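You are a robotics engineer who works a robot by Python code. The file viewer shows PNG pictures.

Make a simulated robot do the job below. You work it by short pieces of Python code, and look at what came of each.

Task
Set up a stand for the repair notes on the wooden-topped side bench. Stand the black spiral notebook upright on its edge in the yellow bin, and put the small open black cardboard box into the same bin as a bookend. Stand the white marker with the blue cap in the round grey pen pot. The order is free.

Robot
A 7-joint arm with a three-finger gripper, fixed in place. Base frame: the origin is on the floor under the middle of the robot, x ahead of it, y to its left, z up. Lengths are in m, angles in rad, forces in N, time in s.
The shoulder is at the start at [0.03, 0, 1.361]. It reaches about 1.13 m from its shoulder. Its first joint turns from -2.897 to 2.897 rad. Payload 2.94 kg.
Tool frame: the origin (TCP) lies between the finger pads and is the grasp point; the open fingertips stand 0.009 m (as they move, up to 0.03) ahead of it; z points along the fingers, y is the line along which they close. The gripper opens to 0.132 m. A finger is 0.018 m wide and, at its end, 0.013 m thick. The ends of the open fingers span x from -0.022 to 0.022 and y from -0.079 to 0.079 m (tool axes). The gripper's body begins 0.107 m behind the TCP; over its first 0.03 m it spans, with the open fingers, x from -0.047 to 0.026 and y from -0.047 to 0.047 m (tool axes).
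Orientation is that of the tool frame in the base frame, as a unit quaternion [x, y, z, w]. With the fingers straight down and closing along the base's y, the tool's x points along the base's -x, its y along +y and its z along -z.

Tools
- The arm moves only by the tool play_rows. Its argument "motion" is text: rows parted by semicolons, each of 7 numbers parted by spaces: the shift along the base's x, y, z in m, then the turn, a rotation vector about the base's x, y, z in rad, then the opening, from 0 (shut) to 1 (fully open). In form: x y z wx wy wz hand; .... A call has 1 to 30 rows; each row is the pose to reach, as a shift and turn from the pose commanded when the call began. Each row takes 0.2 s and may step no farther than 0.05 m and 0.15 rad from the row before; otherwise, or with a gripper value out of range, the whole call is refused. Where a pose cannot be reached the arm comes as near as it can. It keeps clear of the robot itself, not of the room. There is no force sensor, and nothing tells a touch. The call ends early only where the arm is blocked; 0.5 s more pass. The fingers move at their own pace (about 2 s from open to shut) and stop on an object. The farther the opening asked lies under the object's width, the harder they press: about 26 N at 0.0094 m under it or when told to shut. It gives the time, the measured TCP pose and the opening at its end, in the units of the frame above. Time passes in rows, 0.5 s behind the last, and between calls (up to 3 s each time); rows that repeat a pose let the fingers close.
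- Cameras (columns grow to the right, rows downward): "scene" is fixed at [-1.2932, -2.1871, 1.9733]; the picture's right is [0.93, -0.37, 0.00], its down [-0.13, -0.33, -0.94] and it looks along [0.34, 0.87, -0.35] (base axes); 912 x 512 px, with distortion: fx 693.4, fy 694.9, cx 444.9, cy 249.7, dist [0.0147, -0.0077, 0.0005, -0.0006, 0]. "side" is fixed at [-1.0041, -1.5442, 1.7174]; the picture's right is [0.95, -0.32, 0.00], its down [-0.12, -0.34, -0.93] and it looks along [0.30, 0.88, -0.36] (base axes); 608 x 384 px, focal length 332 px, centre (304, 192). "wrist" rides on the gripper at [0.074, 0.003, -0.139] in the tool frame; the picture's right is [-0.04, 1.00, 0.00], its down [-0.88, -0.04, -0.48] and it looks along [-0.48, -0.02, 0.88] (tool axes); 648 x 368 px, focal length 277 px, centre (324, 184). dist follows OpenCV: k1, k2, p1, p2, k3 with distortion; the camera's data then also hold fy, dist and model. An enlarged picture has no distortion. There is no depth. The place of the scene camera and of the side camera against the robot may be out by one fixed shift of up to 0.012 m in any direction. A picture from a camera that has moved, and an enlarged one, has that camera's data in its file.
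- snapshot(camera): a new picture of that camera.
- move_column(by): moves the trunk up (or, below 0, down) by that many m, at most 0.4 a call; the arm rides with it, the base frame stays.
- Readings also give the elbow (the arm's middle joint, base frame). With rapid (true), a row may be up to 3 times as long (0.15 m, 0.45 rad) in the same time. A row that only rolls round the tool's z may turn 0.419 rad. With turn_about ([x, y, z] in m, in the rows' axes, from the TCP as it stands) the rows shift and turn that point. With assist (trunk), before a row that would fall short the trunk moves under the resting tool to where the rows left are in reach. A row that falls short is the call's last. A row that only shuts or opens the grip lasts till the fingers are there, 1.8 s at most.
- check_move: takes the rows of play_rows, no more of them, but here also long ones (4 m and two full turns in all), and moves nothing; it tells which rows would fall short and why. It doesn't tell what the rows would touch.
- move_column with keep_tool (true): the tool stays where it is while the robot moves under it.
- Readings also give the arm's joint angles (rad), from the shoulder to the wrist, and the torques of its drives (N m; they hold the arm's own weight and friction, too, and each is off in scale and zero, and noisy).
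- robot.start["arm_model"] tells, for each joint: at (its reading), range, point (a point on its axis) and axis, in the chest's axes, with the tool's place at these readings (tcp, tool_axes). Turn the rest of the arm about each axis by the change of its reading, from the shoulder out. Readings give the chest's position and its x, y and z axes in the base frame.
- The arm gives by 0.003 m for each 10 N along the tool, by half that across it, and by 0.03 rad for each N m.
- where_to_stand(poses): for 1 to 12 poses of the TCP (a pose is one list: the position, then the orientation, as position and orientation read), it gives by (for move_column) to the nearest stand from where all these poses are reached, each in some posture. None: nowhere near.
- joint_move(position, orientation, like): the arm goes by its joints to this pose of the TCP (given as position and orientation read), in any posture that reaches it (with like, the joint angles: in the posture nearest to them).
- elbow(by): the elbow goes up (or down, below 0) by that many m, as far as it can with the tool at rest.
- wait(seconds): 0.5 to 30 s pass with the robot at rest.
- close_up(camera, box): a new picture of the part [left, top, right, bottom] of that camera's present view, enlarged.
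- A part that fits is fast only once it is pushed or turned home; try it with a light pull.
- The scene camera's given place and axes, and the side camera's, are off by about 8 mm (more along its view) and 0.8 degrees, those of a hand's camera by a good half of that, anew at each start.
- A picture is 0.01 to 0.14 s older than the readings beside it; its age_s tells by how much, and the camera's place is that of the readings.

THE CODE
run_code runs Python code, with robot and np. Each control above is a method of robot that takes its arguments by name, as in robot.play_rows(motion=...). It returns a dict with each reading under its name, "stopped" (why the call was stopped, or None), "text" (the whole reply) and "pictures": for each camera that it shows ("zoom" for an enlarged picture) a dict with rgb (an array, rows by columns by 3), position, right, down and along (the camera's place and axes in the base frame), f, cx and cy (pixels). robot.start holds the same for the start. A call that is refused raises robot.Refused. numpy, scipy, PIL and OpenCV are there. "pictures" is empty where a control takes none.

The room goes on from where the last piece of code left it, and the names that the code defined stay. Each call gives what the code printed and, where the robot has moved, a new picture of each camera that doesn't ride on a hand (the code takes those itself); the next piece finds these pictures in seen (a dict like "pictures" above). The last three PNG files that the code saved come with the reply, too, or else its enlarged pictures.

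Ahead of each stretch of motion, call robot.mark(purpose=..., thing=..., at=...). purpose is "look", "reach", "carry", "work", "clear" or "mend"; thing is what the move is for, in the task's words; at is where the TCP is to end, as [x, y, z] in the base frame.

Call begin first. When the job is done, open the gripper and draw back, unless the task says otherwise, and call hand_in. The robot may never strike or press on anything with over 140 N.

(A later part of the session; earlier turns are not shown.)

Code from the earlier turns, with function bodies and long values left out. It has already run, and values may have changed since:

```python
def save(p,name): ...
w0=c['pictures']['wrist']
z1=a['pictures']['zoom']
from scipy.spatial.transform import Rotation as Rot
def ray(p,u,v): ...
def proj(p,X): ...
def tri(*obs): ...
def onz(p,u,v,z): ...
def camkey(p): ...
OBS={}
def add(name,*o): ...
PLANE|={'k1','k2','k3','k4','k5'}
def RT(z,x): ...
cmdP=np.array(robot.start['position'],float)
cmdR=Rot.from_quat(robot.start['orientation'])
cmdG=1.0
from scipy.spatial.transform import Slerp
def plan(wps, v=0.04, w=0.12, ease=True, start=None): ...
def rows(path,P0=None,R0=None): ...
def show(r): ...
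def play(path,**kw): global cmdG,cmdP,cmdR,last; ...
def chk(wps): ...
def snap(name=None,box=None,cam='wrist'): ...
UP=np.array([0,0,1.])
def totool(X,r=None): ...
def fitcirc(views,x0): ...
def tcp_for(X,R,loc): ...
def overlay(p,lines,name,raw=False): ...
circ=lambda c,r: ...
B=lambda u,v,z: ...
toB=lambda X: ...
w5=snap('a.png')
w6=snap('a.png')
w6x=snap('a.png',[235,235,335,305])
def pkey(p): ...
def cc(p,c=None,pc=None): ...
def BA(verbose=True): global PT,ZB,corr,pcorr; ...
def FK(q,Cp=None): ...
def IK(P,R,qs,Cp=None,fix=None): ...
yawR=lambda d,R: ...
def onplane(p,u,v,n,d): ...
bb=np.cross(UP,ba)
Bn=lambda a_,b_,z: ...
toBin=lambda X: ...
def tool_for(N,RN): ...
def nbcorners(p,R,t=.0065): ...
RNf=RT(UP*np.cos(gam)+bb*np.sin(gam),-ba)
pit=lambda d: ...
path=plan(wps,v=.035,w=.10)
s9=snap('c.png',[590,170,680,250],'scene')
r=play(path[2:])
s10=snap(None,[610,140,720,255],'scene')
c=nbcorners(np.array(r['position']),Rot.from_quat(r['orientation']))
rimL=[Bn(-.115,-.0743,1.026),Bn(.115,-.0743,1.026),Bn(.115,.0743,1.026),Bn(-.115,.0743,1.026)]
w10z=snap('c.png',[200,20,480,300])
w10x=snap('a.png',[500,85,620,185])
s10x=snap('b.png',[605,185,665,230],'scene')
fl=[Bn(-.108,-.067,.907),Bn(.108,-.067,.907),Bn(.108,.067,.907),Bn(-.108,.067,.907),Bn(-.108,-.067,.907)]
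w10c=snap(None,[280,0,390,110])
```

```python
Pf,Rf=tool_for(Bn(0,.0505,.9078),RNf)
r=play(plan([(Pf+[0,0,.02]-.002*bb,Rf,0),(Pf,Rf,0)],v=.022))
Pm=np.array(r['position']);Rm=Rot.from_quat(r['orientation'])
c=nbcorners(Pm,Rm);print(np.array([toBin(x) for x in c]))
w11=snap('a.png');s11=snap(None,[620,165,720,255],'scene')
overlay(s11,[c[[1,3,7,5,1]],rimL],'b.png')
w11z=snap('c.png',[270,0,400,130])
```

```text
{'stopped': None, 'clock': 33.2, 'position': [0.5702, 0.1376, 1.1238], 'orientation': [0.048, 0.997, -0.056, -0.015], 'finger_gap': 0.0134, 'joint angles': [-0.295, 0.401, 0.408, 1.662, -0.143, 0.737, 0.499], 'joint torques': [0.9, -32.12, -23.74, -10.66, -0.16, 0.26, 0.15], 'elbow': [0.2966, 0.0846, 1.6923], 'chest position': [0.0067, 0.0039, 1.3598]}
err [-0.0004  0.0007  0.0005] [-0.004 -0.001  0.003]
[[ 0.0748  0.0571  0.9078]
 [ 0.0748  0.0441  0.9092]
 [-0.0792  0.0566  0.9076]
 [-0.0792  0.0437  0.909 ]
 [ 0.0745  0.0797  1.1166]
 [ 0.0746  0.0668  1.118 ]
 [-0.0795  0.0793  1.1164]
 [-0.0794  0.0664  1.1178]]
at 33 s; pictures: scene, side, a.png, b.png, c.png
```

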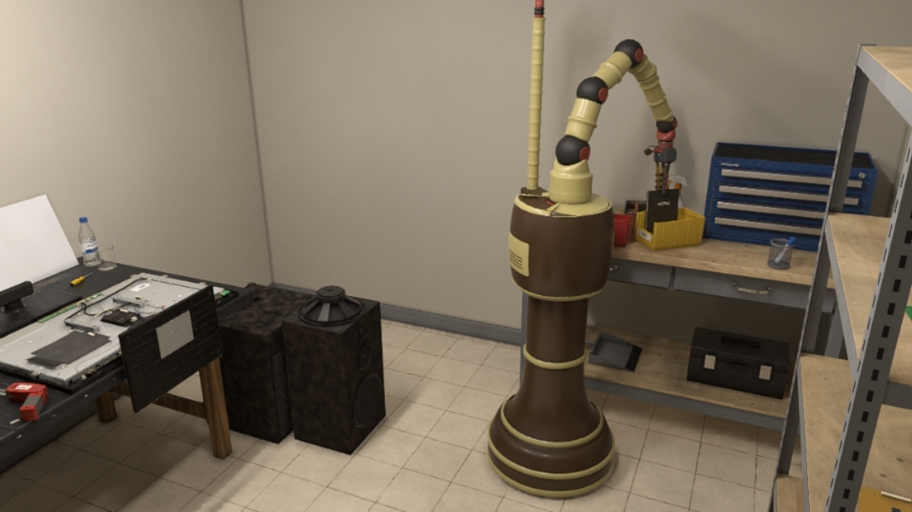

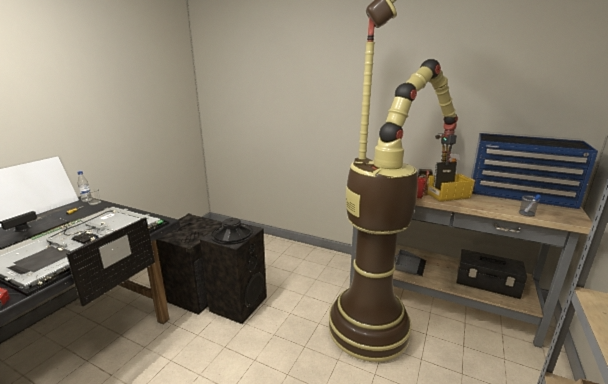

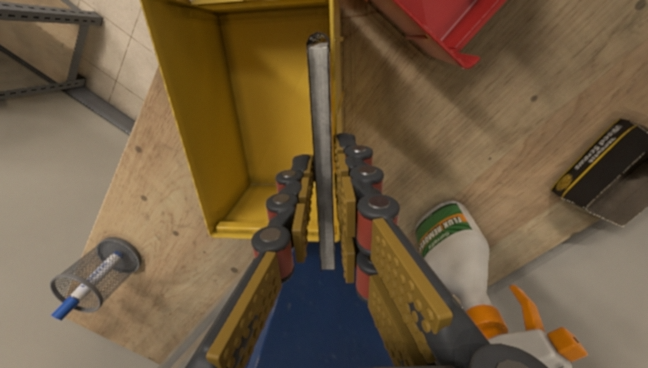

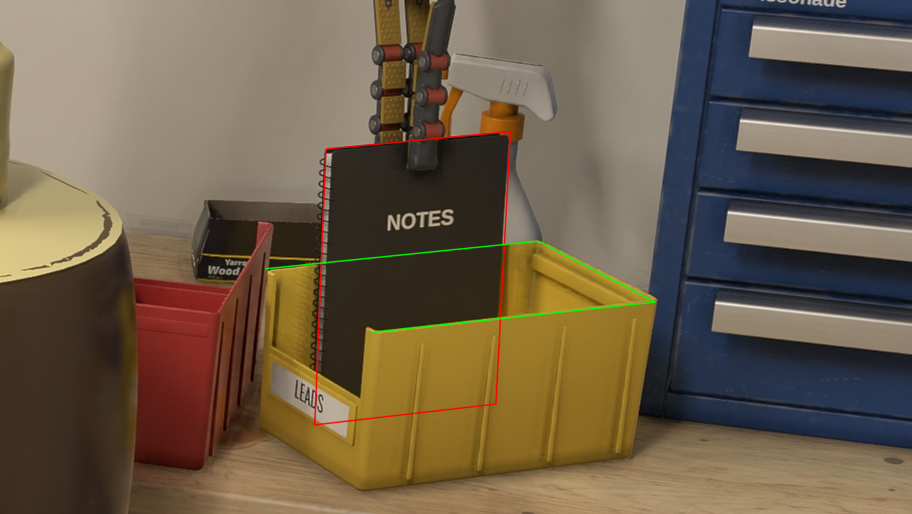

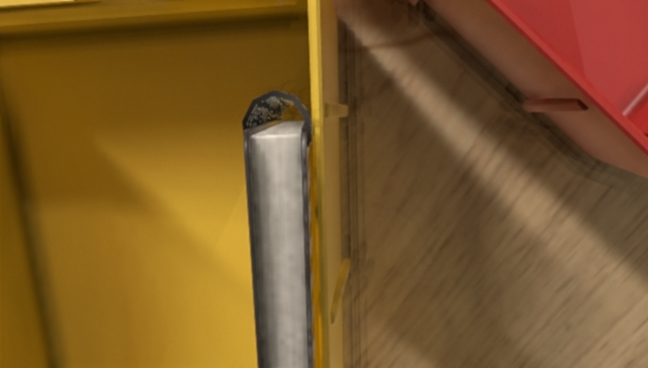

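```python
robot.mark(purpose='clear',thing='black spiral notebook',at=(Pf+[0,.006,.065]).tolist())
Pq=Pf-[0,0,.001]
r=play([(Pq,Rf,0.),(Pq,Rf,.27)])
w12=snap('a.png',[220,0,430,290]);s12=snap(None,[620,165,720,255],'scene')
overlay(s12,[c[[1,3,7,5,1]],rimL],'b.png')
w12x=snap('c.png',[535,105,648,240])
add('box1',(w10x,495,136),(s10x,353,173));add('box2',(w10x,317,325),(s10x,585,181))
add('box_tfl',(w10x,389,84),(s10x,362,208),(w6x,406,180));add('box_tfr',(w10x,215,278),(s10x,596,217),(w6x,181,228))
add('box_yl',(w10x,338,52),(s10x,347,280),(w6x,419,113));add('box_yr',(w10x,162,257),(s10x,605,291),(w6x,179,166))
add('box_bfl',(w10x,309,36),(s10x,338,333),(w6x,425,71));add('box_bfr',(w10x,139,241),(w6x,189,127))
BA(False)
for n in PT:
    if n.startswith('box'): print(n,PT[n].round(4),toB(PT[n]),[round(float(np.linalg.norm(proj(cc(p),PT[n])-[u,v])),1) for p,u,v in OBS[n]])
```

```text
{'stopped': None, 'clock': 34.7, 'position': [0.5689, 0.1373, 1.1228], 'orientation': [0.052, 0.997, -0.057, -0.015], 'finger_gap': 0.0356, 'joint angles': [-0.293, 0.401, 0.41, 1.662, -0.143, 0.737, 0.508], 'joint torques': [1.36, -31.37, -22.32, -9.24, -0.13, 0.09, 0.06], 'elbow': [0.2966, 0.0846, 1.6923], 'chest position': [0.0066, 0.0039, 1.3598]}
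err [-0.0017  0.0004  0.0005] [-0.006 -0.001 -0.005]
scene [-0.0185 -0.0109  0.0047 -0.0108  0.002   0.0026]
side [ 0.0013  0.0074 -0.0028 -0.0006  0.0027  0.0002]
wrist [-0.0032 -0.0006  0.0004  0.0013 -0.0023 -0.0002]
ZB 0.9034
box1 [0.6586 0.507  0.9496] [-0.1072  0.8242  0.9496] [1.1, 0.5, 0.7, 0.5, 1.2]
box2 [0.7404 0.4593 0.9505] [-0.1988  0.8483  0.9505] [0.3, 1.3, 0.9, 1.2, 0.5]
box_tfl [0.6323 0.462  0.9505] [-0.1204  0.7737  0.9505] [0.4, 1.9, 0.4]
box_tfr [0.7121 0.4125 0.9514] [-0.2118  0.7952  0.9514] [0.6, 1.2, 1.4]
box_yl [0.6254 0.4596 0.9204] [-0.1172  0.7672  0.9204] [0.7, 1.1, 1.7]
box_yr [0.7137 0.4048 0.9215] [-0.2184  0.7909  0.9215] [0.1, 0.8, 0.4]
box_bfl [0.6229 0.4599 0.898 ] [-0.1153  0.7656  0.898 ] [0.5, 1.5, 0.7]
box_bfr [0.7146 0.4049 0.8981] [-0.219   0.7916  0.8981] [0.4, 0.7]
at 35 s; pictures: scene, side, a.png, b.png, c.png
```

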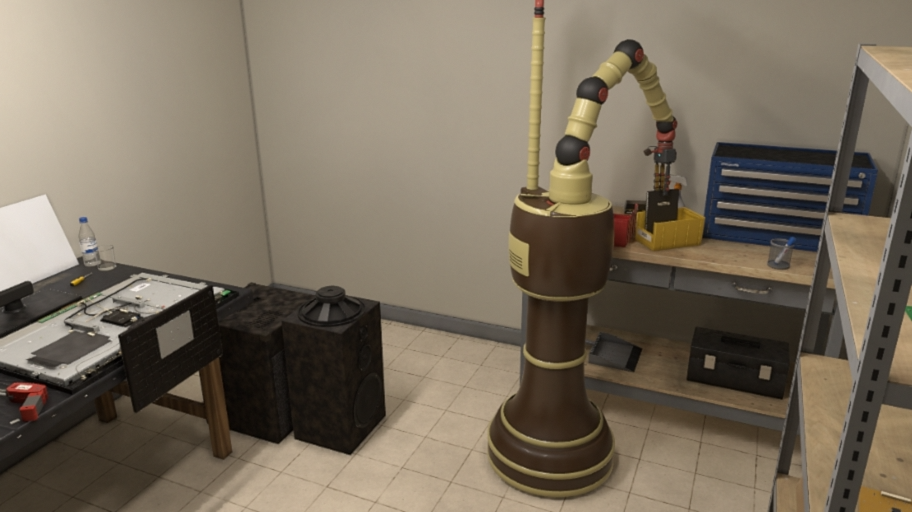

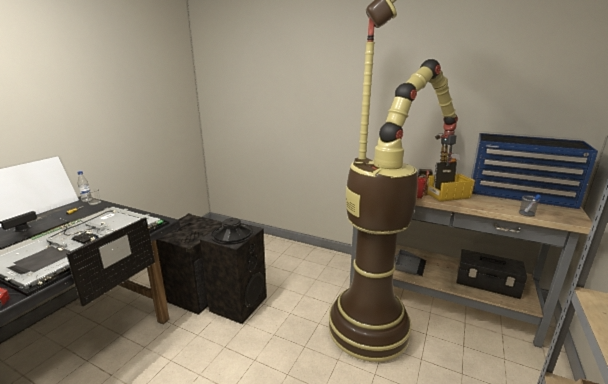

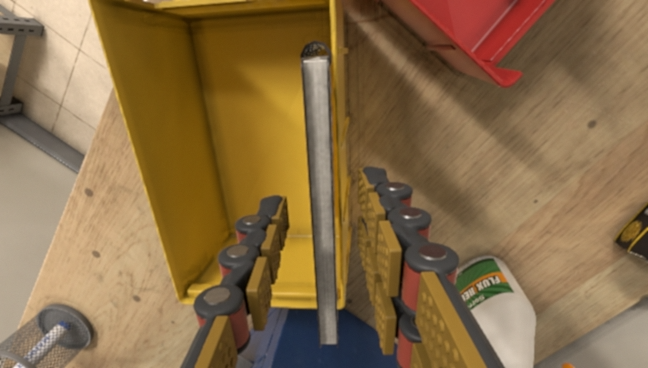

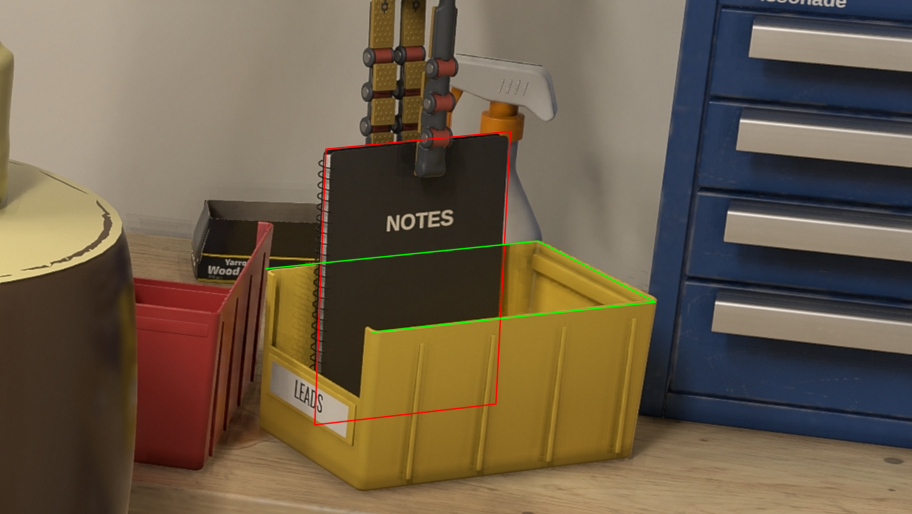

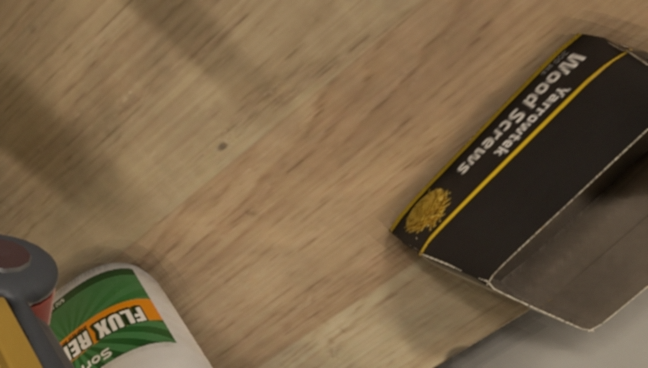

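```python
bl=np.array([np.cos(np.radians(-31)),np.sin(np.radians(-31)),0]);bw=np.cross(UP,bl)
tb=np.radians(10)
Rb=RT(-UP*np.cos(tb)+bw*np.sin(tb),-bw)
boxc=B(-.160,.806,0)
gb=boxc-.002*bw+[0,0,.933];pb=gb-Rb.apply([0,0,.085])
s_=Slerp([0,1],Rot.concatenate([cmdR,Rb]))
path=plan([(Pq+[0,0,.055]+.006*bb,Rf,.30),(B(-.19,.62,1.175),s_(.6),.8),(pb,Rb,1.)])
print(len(path),robot.check_move(motion=rows(path+[(gb,Rb,1.)]))['text'])
for p,R,g_ in path: print(toB(p),'thumb',toB(p+R.apply([0,-.02-g_*.066,.02])),'tipz',toBin(p+R.apply([0,0,.03])),round(g_,2))
```

```text
15 every row is in reach
[-0.3064  0.5007  1.1388] thumb [-0.3316  0.4693  1.1231] tipz [-1.100e-03  6.980e-02  1.109e+00] 0.28
[-0.3036  0.5041  1.1757] thumb [-0.3296  0.4717  1.1602] tipz [-0.0012  0.0742  1.1459] 0.3
[-0.2963  0.5118  1.1772] thumb [-0.3283  0.4789  1.1614] tipz [-0.0014  0.0853  1.1473] 0.37
[-0.281   0.5274  1.177 ] thumb [-0.3207  0.4953  1.1608] tipz [-0.0027  0.1077  1.1471] 0.45
[-0.2604  0.5483  1.1768] thumb [-0.308   0.5183  1.1599] tipz [-0.0049  0.1376  1.1468] 0.53
[-0.2371  0.5718  1.1763] thumb [-0.2927  0.5454  1.1589] tipz [-0.0075  0.1713  1.1464] 0.62
[-0.2139  0.5954  1.1758] thumb [-0.2771  0.574   1.1577] tipz [-0.0102  0.2051  1.1459] 0.7
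[-0.1934  0.6165  1.1751] thumb [-0.2639  0.6015  1.1565] tipz [-0.0124  0.2352  1.1452] 0.78
[-0.1781  0.636   1.1705] thumb [-0.2523  0.6268  1.1514] tipz [-0.0117  0.2607  1.1406] 0.83
[-0.1681  0.6599  1.1553] thumb [-0.2449  0.6564  1.1359] tipz [-0.0042  0.2861  1.1254] 0.86
[-0.1626  0.6873  1.1312] thumb [-0.2415  0.6898  1.1116] tipz [0.0089 0.3114 1.1014] 0.89
[-0.1605  0.7174  1.1003] thumb [-0.2412  0.7263  1.0806] tipz [0.0263 0.3366 1.0706] 0.93
[-0.1611  0.7491  1.0648] thumb [-0.2429  0.7647  1.045 ] tipz [0.0468 0.3614 1.0351] 0.96
[-0.1631  0.7789  1.0297] thumb [-0.2456  0.8007  1.01  ] tipz [0.0671 0.3837 1.0001] 0.99
[-0.1641  0.7897  1.0167] thumb [-0.2467  0.8139  0.997 ] tipz [0.0747 0.3917 0.9872] 1.0
at 35 s; pictures: scene, side
```

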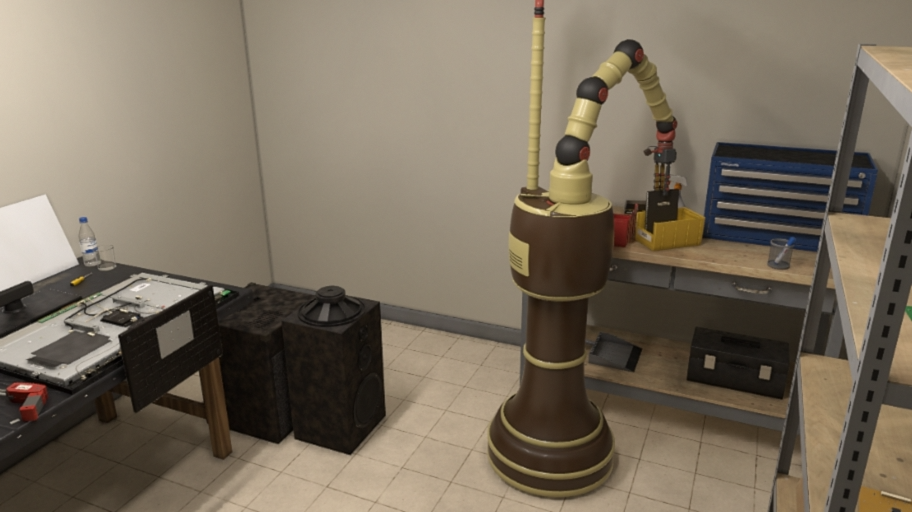

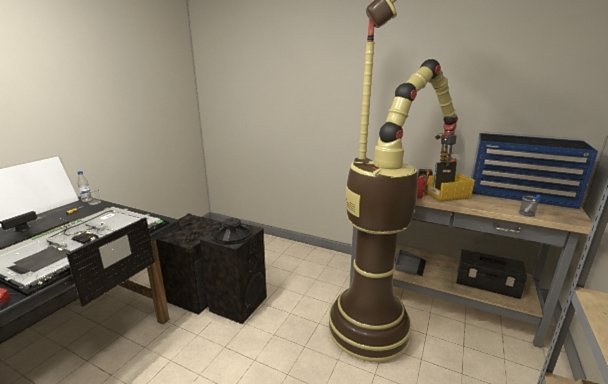

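```python
X=tri((cc(w10z),538,272),(cc(w6),170,330),(cc(w5),62,252),(cc(z1),490,60));print(X,toB(X[0]))
dmin=min(np.linalg.norm(p+R.apply([0,-.02-g_*.066,zz])-X[0]) for p,R,g_ in path for zz in(.02,0,-.02,-.05));print(dmin)
if dmin>.03:
    r=play(path[:2]+[]) if False else None
    robot.mark(purpose='reach',thing='small open black cardboard box',at=gb.tolist())
    r=play(path)
    w13=snap('a.png');w13z=snap('b.png',[180,60,470,260]);s13=snap('c.png',[600,150,720,255],'scene')
```

```text
(array([0.7169, 0.303 , 1.1144]), [0.0025, 0.0021, 0.0012, 0.0013]) [-0.2927  0.7212  1.1144]
0.05144695396537168
{'stopped': None, 'clock': 38.2, 'position': [0.6735, 0.4408, 1.0182], 'orientation': [-0.492, 0.867, 0.04, 0.072], 'finger_gap': 0.1307, 'joint angles': [-0.576, 0.902, 0.312, 1.105, 0.119, 0.668, -0.545], 'joint torques': [1.78, -42.27, -25.79, -11.12, 0.25, -0.27, 0.11], 'elbow': [0.3658, 0.2177, 1.5386], 'chest position': [0.0088, 0.0057, 1.3604]}
err [-0.0009 -0.0016  0.0015] [-0.009  0.004  0.002]
at 38 s; pictures: scene, side, a.png, b.png, c.png
```

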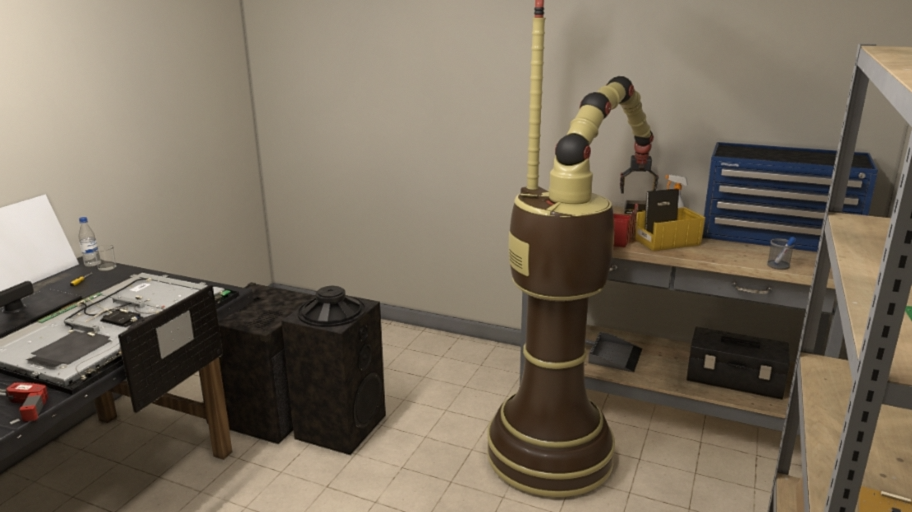

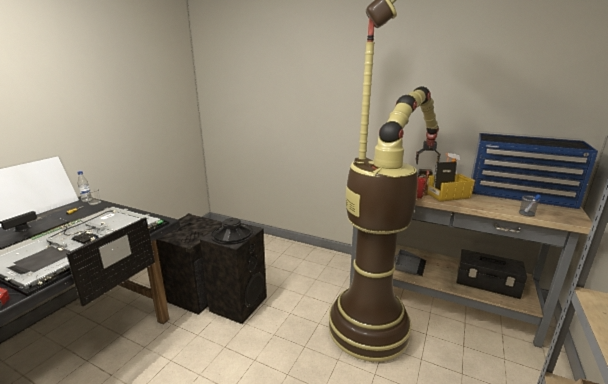

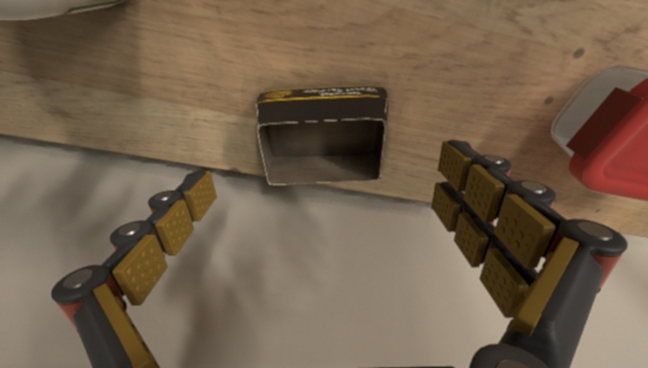

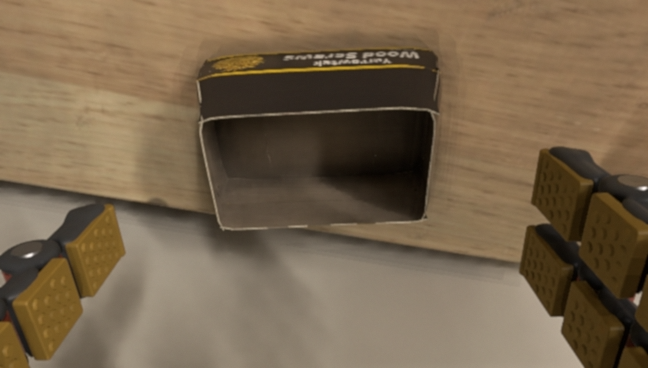

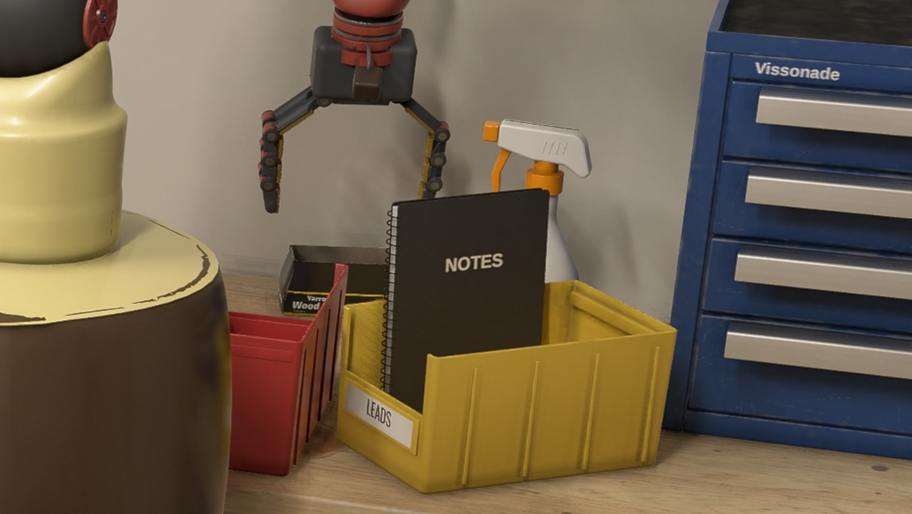

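```python
add('box1',(w13z,427,220));add('box2',(w13z,222,230));add('box_tfl',(w13z,435,110));add('box_tfr',(w13z,200,119));add('box_yl',(w13z,436,68));add('box_yr',(w13z,198,78));add('box_bfl',(w13z,435,51));add('box_bfr',(w13z,205,60))
PLANE|={'box_bfl','box_bfr'}
BA(False)
for n in PT:
    if n.startswith('box'): print(n,PT[n].round(4),'l,w',round(float((PT[n]-boxc)@bl),4),round(float((PT[n]-boxc)@bw),4),totool(PT[n]),[round(float(np.linalg.norm(proj(cc(p),PT[n])-[u,v])),1) for p,u,v in OBS[n]])
W=cc(w13z)
for uv in((0,183),(520,263)):print('wall',toB(onz(W,*uv,ZB)))
w13y=snap('a.png',[245,75,400,195])
```

```text
scene [-0.0152 -0.0117  0.0057 -0.0091  0.0099  0.0005]
side [ 0.0038  0.007  -0.0018  0.      0.0065 -0.0005]
wrist [-0.0029  0.0007 -0.      0.0004 -0.0025  0.0004]
ZB 0.9032
box1 [0.6559 0.5041 0.9532] l,w -0.0477 0.0265 [-0.034   0.0477  0.0715] [1.0, 0.8, 0.9, 2.2, 1.0, 2.2]
box2 [0.7378 0.4571 0.9533] l,w 0.0468 0.0285 [-0.0357 -0.0468  0.0718] [0.5, 1.5, 1.8, 2.4, 0.8, 1.2]
box_tfl [0.6291 0.4576 0.9548] l,w -0.0467 -0.0271 [0.0186 0.0469 0.0611] [1.5, 2.9, 2.1, 1.8]
box_tfr [0.7081 0.4091 0.9555] l,w 0.046 -0.028 [ 0.0196 -0.0459  0.0603] [1.5, 0.9, 1.0, 0.5]
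box_yl [0.622  0.4553 0.9253] l,w -0.0516 -0.0328 [0.0291 0.0518 0.0893] [0.8, 1.2, 2.9, 0.9]
box_yr [0.7103 0.402  0.9252] l,w 0.0515 -0.0329 [ 0.0295 -0.0513  0.0894] [0.5, 2.1, 0.3, 0.2]
box_bfl [0.6195 0.4564 0.9032] l,w -0.0543 -0.0331 [0.033  0.0546 0.111 ] [1.2, 4.2, 1.4, 1.7]
box_bfr [0.7107 0.4017 0.9032] l,w 0.0521 -0.033 [ 0.0332 -0.0519  0.1111] [0.6, 1.1, 0.5]
wall [-0.3245  0.8779  0.9032]
wall [-0.0176  0.8763  0.9032]
at 38 s; pictures: a.png
```

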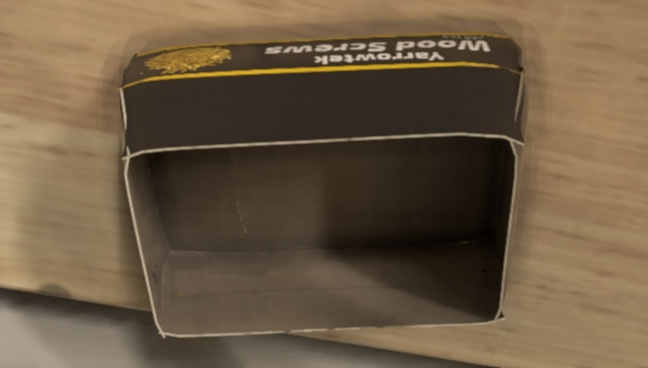

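```python
for zz in(.903,.925):
    X=onz(cc(w6x),476,205,zz);print(zz,(X-boxc)@bl,(X-boxc)@bw)
X=tri((cc(w6x),476,203),(cc(s10x),327,255));print(X,(X[0]-boxc)@bl,(X[0]-boxc)@bw)
gb=boxc-.002*bw+[0,0,.9335]
r=play(plan([(gb,Rb,.97)],v=.025)+[(gb,Rb,.74)])
w14=snap('a.png');s14=snap('b.png',[600,160,680,235],'scene')
```

```text
0.903 -0.05064709825747819 0.04552650962678305
0.925 -0.058419333238868214 0.023706968765571972
(array([0.6528, 0.5134, 0.9146]), [0.0, 0.0]) -0.05509809781797444 0.032935695399241495
{'stopped': None, 'clock': 40.8, 'position': [0.6822, 0.4551, 0.9321], 'orientation': [-0.492, 0.867, 0.041, 0.075], 'finger_gap': 0.1013, 'joint angles': [-0.585, 1.077, 0.307, 0.976, 0.122, 0.621, -0.541], 'joint torques': [0.46, -42.13, -24.43, -9.59, 0.36, -0.17, 0.06], 'elbow': [0.3831, 0.233, 1.4681], 'chest position': [0.0087, 0.0055, 1.3603]}
err [ 0.0002  0.     -0.0014] [-0.004 -0.001  0.002]
at 41 s; pictures: scene, side, a.png, b.png
```

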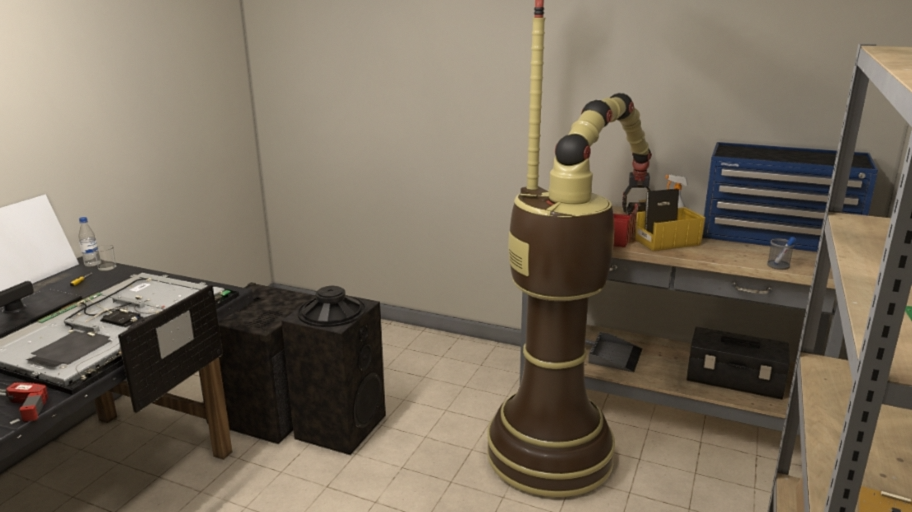

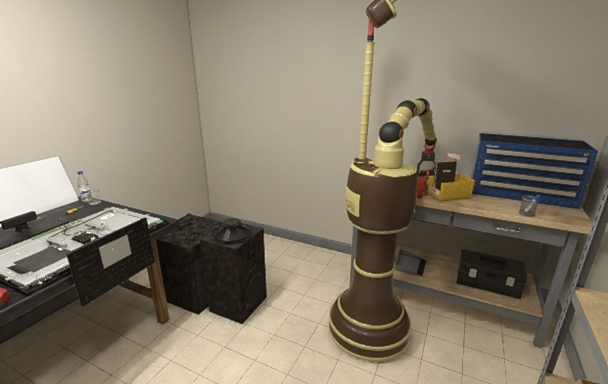

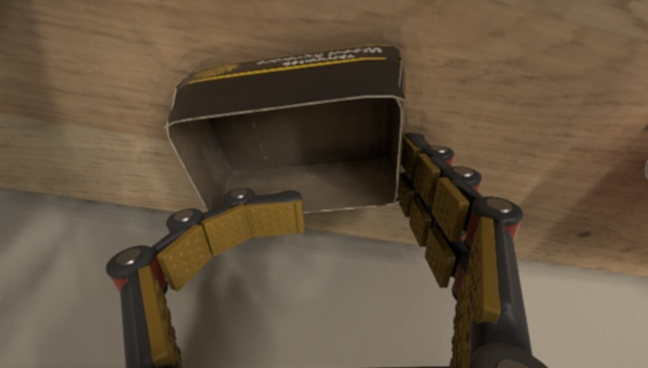

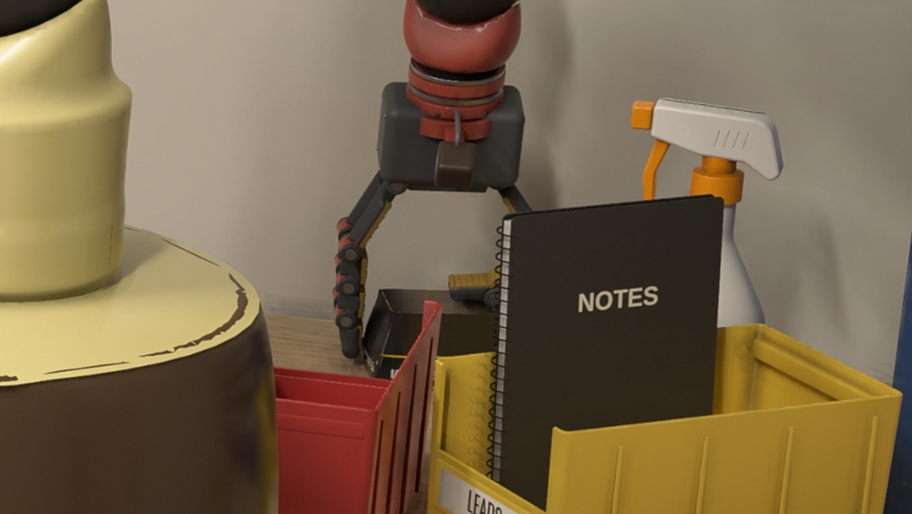

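```python
w14z=snap('a.png',[100,30,420,300]);s14z=snap('b.png',[610,180,670,225],'scene');d14z=snap('c.png',[405,145,455,190],'side')
print(last['text'])
W=cc(w14)
for nm,uv,z in(('tfr',(167,124),.955),('tfl',(403,97),.955),('tbl',(397,203),.955),('yl',(388,55),.925),('yr',(181,86),.925)):
    X=onz(W,*uv,z);print(nm,X,'l,w',round(float((X-boxc)@bl),4),round(float((X-boxc)@bw),4),totool(X))
```

```text
clock: 40.8
position: [0.6822, 0.4551, 0.9321]
orientation: [-0.492, 0.867, 0.041, 0.075]
finger_gap: 0.1013
joint angles: [-0.585, 1.077, 0.307, 0.976, 0.122, 0.621, -0.541]
joint torques: [0.46, -42.13, -24.43, -9.59, 0.36, -0.17, 0.06]
elbow: [0.3831, 0.233, 1.4681]
joints allow a turn about the tool's z of: [3.491, -2.443]
trunk travel left (down, up): [-0.425, 0.115]
chest position: [0.0087, 0.0055, 1.3603]
chest axes: [[1.0, -0.0001, -0.0059], [0.0, 1.0, -0.0044], [0.0059, 0.0044, 1.0]]
tfr [0.7059 0.3803 0.955 ] l,w 0.059 -0.0538 [ 0.0474 -0.0588 -0.0313]
tfl [0.6238 0.4214 0.955 ] l,w -0.0326 -0.0609 [ 0.0541  0.0328 -0.0327]
tbl [0.6476 0.4694 0.955 ] l,w -0.0369 -0.0075 [ 0.0015  0.037  -0.0236]
yl [0.6207 0.4147 0.925 ] l,w -0.0318 -0.0682 [ 0.0665  0.0321 -0.0044]
yr [0.7076 0.3736 0.925 ] l,w 0.0639 -0.0587 [ 0.0573 -0.0636 -0.0025]
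at 41 s; pictures: a.png, b.png, c.png
```

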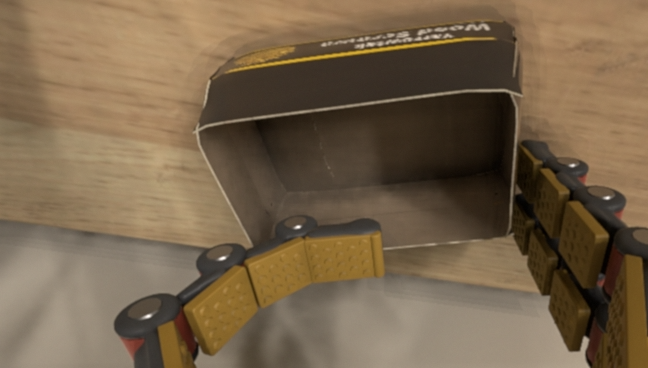

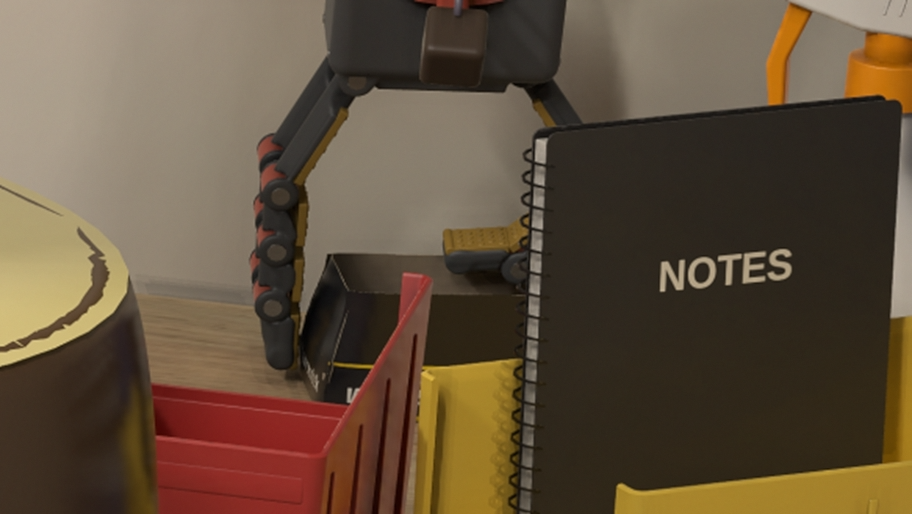

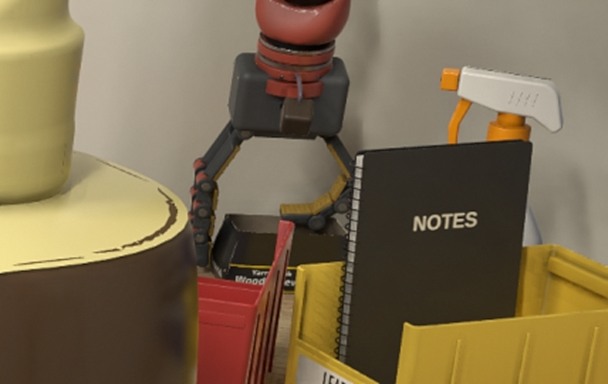

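```python
Wt=dict(position=np.array([.074,.003,-.139]),f=277.,cx=324.,cy=184.)
Rw=Rot.from_quat(robot.start['orientation']).inv()
for k in('right','down','along'): Wt[k]=Rw.apply(w0[k])
Wt=cc(Wt)
EX=np.array([1.,0,0])
for nm,th_,fi in(('open .132',[(77,281),(129,231),(163,197),(205,173)],[(598,232),(536,188),(494,160),(447,142)]),
                 ('.0394',[(236,234),(252,198),(264,174),(290,155)],[(414,200),(399,170),(385,148),(358,133)]),
                 ('.0134',[(270,235),(280,199),(288,174),(311,156)],[(378,202),(367,171),(358,150),(337,134)]),
                 ('now',[(130,257),(183,215),(240,193),(301,200)],[(498,205),(463,173),(440,150),(406,133)])):
    print(nm,'thumb',[onplane(Wt,*uv,EX,.010)[1:].round(4).tolist() for uv in th_]);print(nm,'finger',[onplane(Wt,*uv,EX,.023)[1:].round(4).tolist() for uv in fi])
```

```text
open .132 thumb [[-0.0778, -0.0747], [-0.0769, -0.0494], [-0.0767, -0.0233], [-0.0658, 0.0019]]
open .132 finger [[0.0796, -0.0746], [0.0791, -0.049], [0.0776, -0.0233], [0.0663, 0.0014]]
.0394 thumb [[-0.0328, -0.0535], [-0.0327, -0.0272], [-0.0318, -0.0022], [-0.0204, 0.0235]]
.0394 finger [[0.0332, -0.0543], [0.0337, -0.0299], [0.0328, -0.0038], [0.0217, 0.022]]
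.0134 thumb [[-0.0195, -0.0548], [-0.0194, -0.029], [-0.0186, -0.0033], [-0.0071, 0.0206]]
.0134 finger [[0.0204, -0.0547], [0.02, -0.0297], [0.0188, -0.0051], [0.0092, 0.0217]]
now thumb [[-0.0671, -0.0644], [-0.0597, -0.0393], [-0.0397, -0.0221], [-0.0096, -0.0305]]
now finger [[0.0598, -0.0592], [0.0588, -0.0349], [0.0588, -0.0093], [0.0493, 0.0185]]
at 41 s; pictures: none, as the robot has not moved
```

```python
for nm,a_,b_,c_ in(('tbl',(510,237),(329,254),(225,214)),('tfl',(521,93),(347,292),(241,240)),('yl',(513,40),(333,365),(232,266))):
    X=tri((cc(w14z),*a_),(cc(s14z),*b_),(cc(d14z),*c_));print(nm,X,'l,w',round(float((X[0]-boxc)@bl),4),round(float((X[0]-boxc)@bw),4),totool(X[0]))
for n in('box1','box_tfl','box_yl'):print(n,proj(cc(s14z),PT[n]).round(0),proj(cc(w14z),PT[n]).round(0))
X=tri((cc(w14z),382,233),(cc(s14z),444,250),(cc(d14z),281,212));print('thumb tip',X,totool(X[0]))
w14y=snap('a.png',[130,130,330,260]);w14x=snap('b.png',[330,80,500,240])
```

```text
tbl (array([0.6486, 0.4712, 0.9532]), [0.0004, 0.0005, 0.0004]) l,w -0.037 -0.0054 [-0.0002  0.037  -0.0215]
tfl (array([0.625 , 0.4222, 0.9504]), [0.0026, 0.0035, 0.0055]) l,w -0.032 -0.0596 [ 0.0536  0.0322 -0.0279]
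yl (array([0.6182, 0.4184, 0.9241]), [0.0011, 0.0007, 0.0019]) l,w -0.0358 -0.0663 [ 0.0647  0.0361 -0.0032]
box1 [297. 231.] [526. 292.]
box_tfl [308. 265.] [548. 190.]
box_yl [290. 336.] [541. 132.]
thumb tip (array([0.6822, 0.4386, 0.9608]), [0.0002, 0.0003, 0.0003]) [ 0.0091 -0.0085 -0.0307]
at 41 s; pictures: a.png, b.png
```

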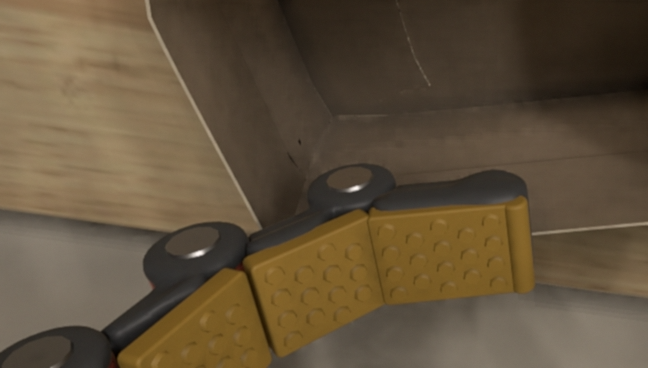

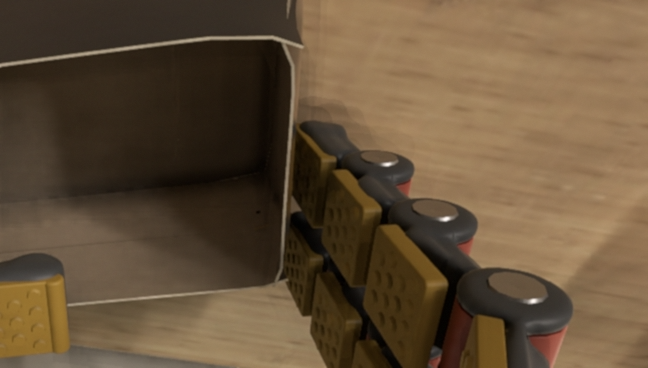

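```python
up=cmdP+[0,0,.065]+.004*bw
robot.mark(purpose='mend',thing='small open black cardboard box',at=up.tolist())
r=play(plan([(up,Rb,cmdG)],v=.015))
w15=snap('a.png');s15=snap('b.png',[605,170,675,230],'scene')
```

```text
{'stopped': None, 'clock': 42.1, 'position': [0.6822, 0.4599, 0.9982], 'orientation': [-0.492, 0.867, 0.041, 0.075], 'finger_gap': 0.0982, 'joint angles': [-0.588, 0.977, 0.295, 1.026, 0.113, 0.682, -0.525], 'joint torques': [1.32, -42.98, -26.77, -11.75, 0.15, -0.21, 0.09], 'elbow': [0.3698, 0.2267, 1.5129], 'chest position': [0.0087, 0.0057, 1.3603]}
err [-0.0019  0.0014 -0.0003] [-0.004 -0.001  0.002]
at 42 s; pictures: scene, side, a.png, b.png
```

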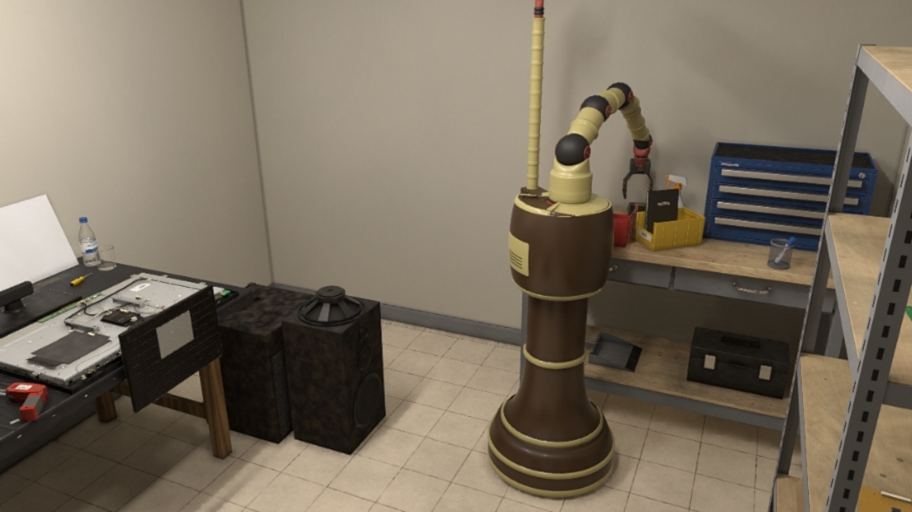

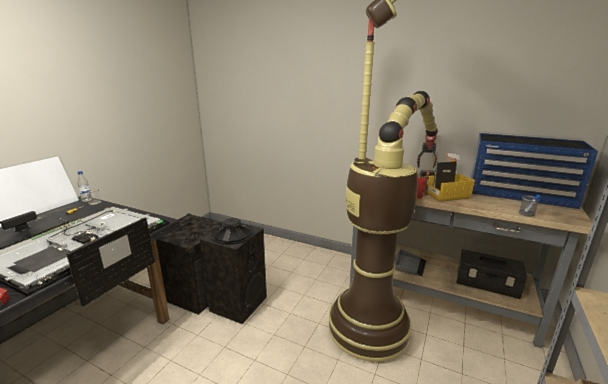

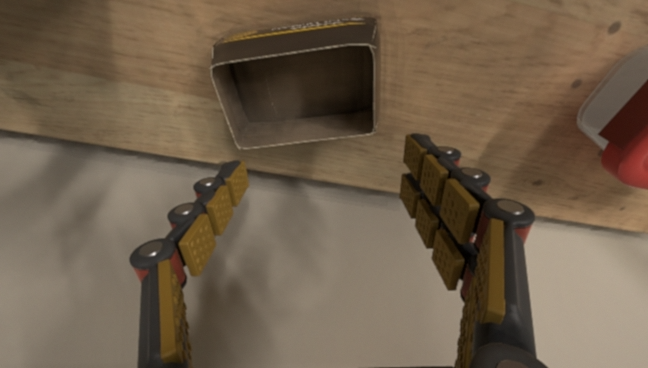

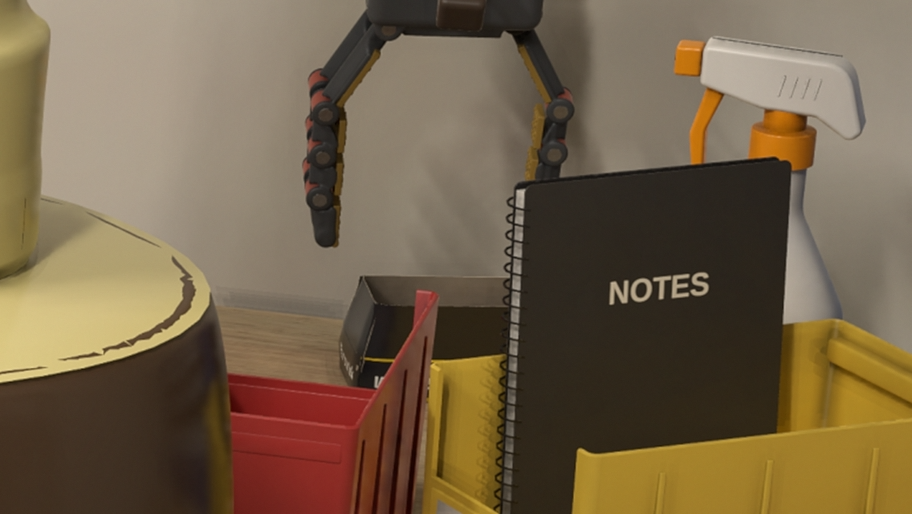

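```python
w15z=snap('a.png',[200,5,395,160]);W=cc(w15z)
w15y=snap('b.png',[330,10,400,145])
W=cc(w15)
cs={nm:onz(W,*uv,.954) for nm,uv in(('fr',(211,66)),('fl',(374,44)),('bl',(375,133)),('br',(238,148)))}
for k,X in cs.items():print(k,X,round(float((X-boxc)@bl),4),round(float((X-boxc)@bw),4))
print(tri((W,375,133),(cc(s15),361,276)))
```

```text
fr [0.7065 0.3793 0.954 ] 0.06 -0.0544
fl [0.6234 0.4204 0.954 ] -0.0324 -0.0619
bl [0.6476 0.4694 0.954 ] -0.0369 -0.0075
br [0.7321 0.4274 0.954 ] 0.0572 0.0001
(array([0.6477, 0.4693, 0.954 ]), [0.0002, 0.0002])
at 42 s; pictures: a.png, b.png
```

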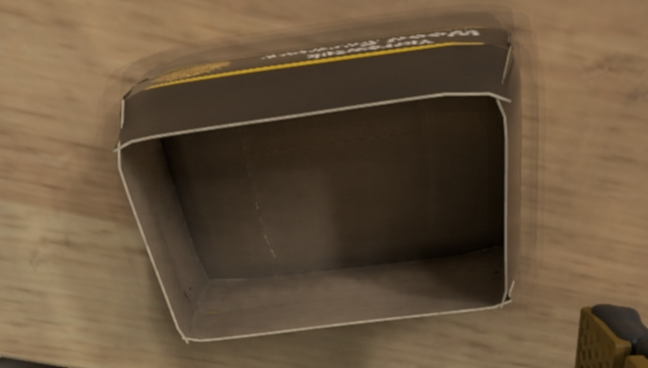

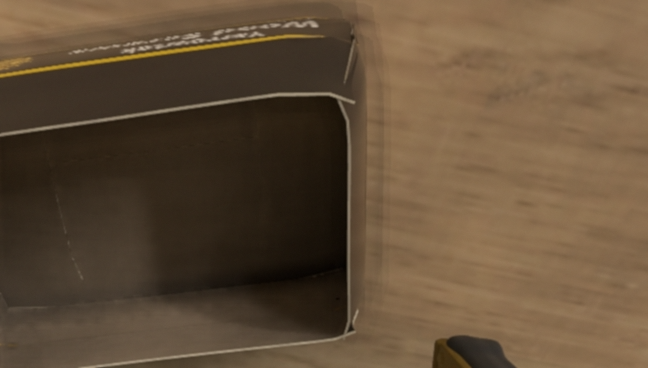

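```python
bl2=np.array([np.cos(np.radians(-26.4)),np.sin(np.radians(-26.4)),0]);bw2=np.cross(UP,bl2)
bc2=np.mean(list(cs.values()),0);wm=bc2-.0465*bl2
inc=np.radians(9);nrm=-bl2*np.cos(inc)+UP*np.sin(inc);dn=-UP*np.cos(inc)-bl2*np.sin(inc)
zt=dn*np.cos(tb)+bw2*np.sin(tb);Rb2=RT(zt,np.cross(nrm,zt))
gb2=wm-.003*zt-.001*bw2;pb2=gb2-.042*zt
print(bc2,wm,gb2,pb2,Rb2.as_matrix().round(3))
path=plan([(pb2,Rb2,.26)],v=.013)
print(len(path),robot.check_move(motion=rows(path+[(gb2,Rb2,.26)]))['text'])
robot.mark(purpose='mend',thing='small open black cardboard box',at=gb2.tolist())
r=play(path)
w16=snap('a.png');s16=snap('b.png',[605,170,675,230],'scene')
print(totool(wm),totool(cs['fl']),totool(cs['bl']))
```

```text
[0.6774   0.424125 0.954   ] [0.6357494  0.44480054 0.954     ] [0.63548711 0.44323271 0.95691805] [0.63803993 0.4338231  0.99777074] [[-0.462 -0.885 -0.061]
 [-0.87   0.439  0.224]
 [-0.172  0.156 -0.973]]
5 every row is in reach
{'stopped': None, 'clock': 43.7, 'position': [0.6375, 0.4332, 0.9965], 'orientation': [-0.518, 0.847, 0.114, 0.032], 'finger_gap': 0.0341, 'joint angles': [-0.538, 0.916, 0.349, 1.115, 0.353, 0.719, -0.82], 'joint torques': [0.89, -42.37, -25.34, -10.59, 0.29, 0.01, 0.15], 'elbow': [0.3765, 0.2047, 1.5347], 'chest position': [0.0079, 0.0063, 1.3701]}
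err [-0.0005 -0.0006 -0.0013] [0.002 0.003 0.002]
[-0.002  -0.0002  0.044 ] [0.025  0.0001 0.0393] [-0.0288  0.0001  0.0489]
at 44 s; pictures: scene, side, a.png, b.png
```

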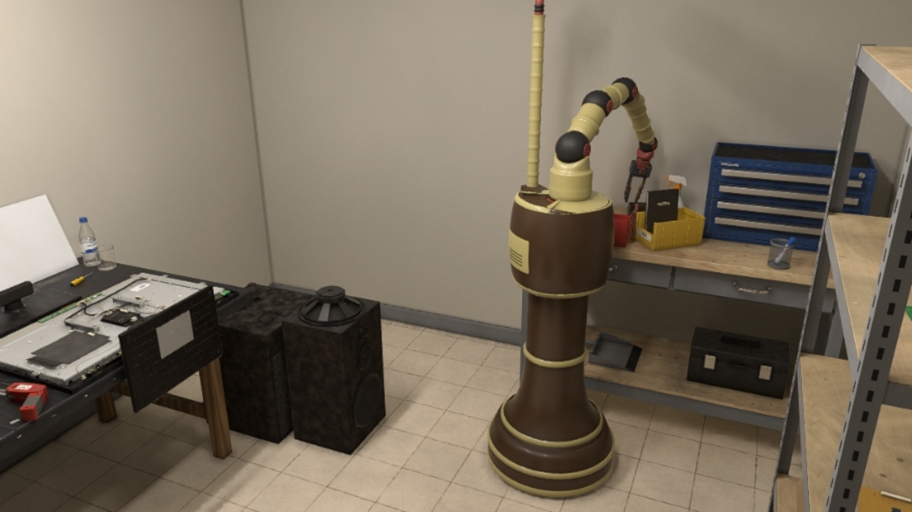

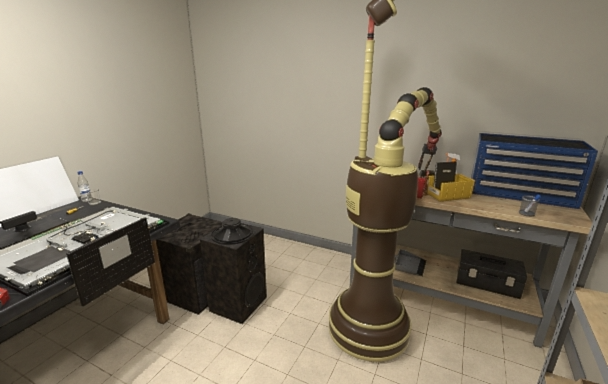

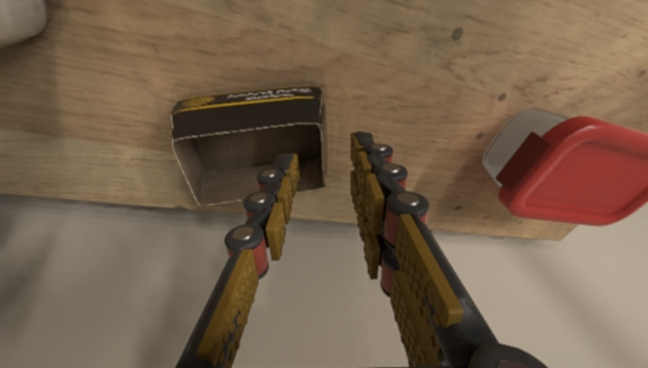

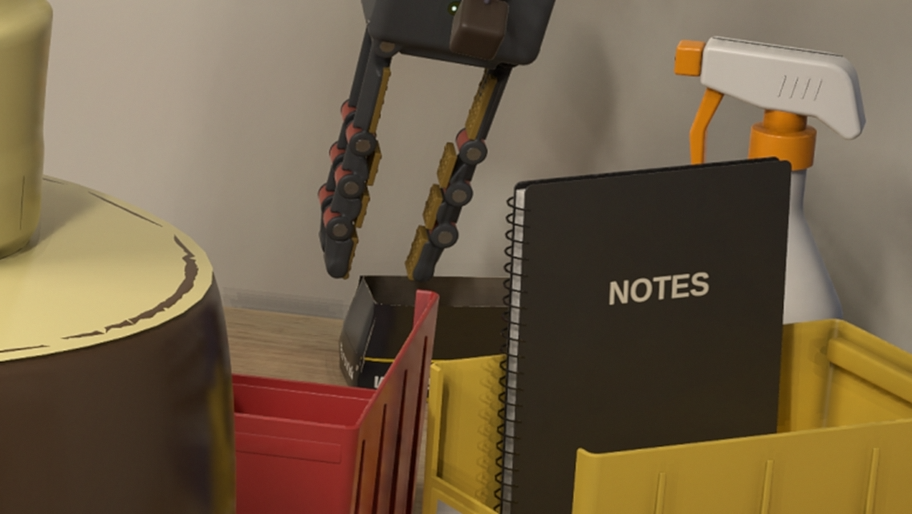

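```python
r=play(plan([(gb2,Rb2,.26)],v=.015))
w17=snap('a.png');s17=snap('b.png',[605,180,665,225],'scene')
print(totool(wm))
```

```text
{'stopped': None, 'clock': 44.7, 'position': [0.6331, 0.4443, 0.9569], 'orientation': [-0.518, 0.847, 0.114, 0.032], 'finger_gap': 0.0341, 'joint angles': [-0.552, 0.988, 0.356, 1.066, 0.365, 0.688, -0.822], 'joint torques': [0.53, -42.14, -26.06, -10.94, 0.34, -0.01, 0.17], 'elbow': [0.3817, 0.2148, 1.5022], 'chest position': [0.0081, 0.0066, 1.3701]}
err [-0.0024  0.0011 -0.    ] [0.002 0.003 0.002]
[-0.0012 -0.0026  0.0028]
at 45 s; pictures: scene, side, a.png, b.png
```

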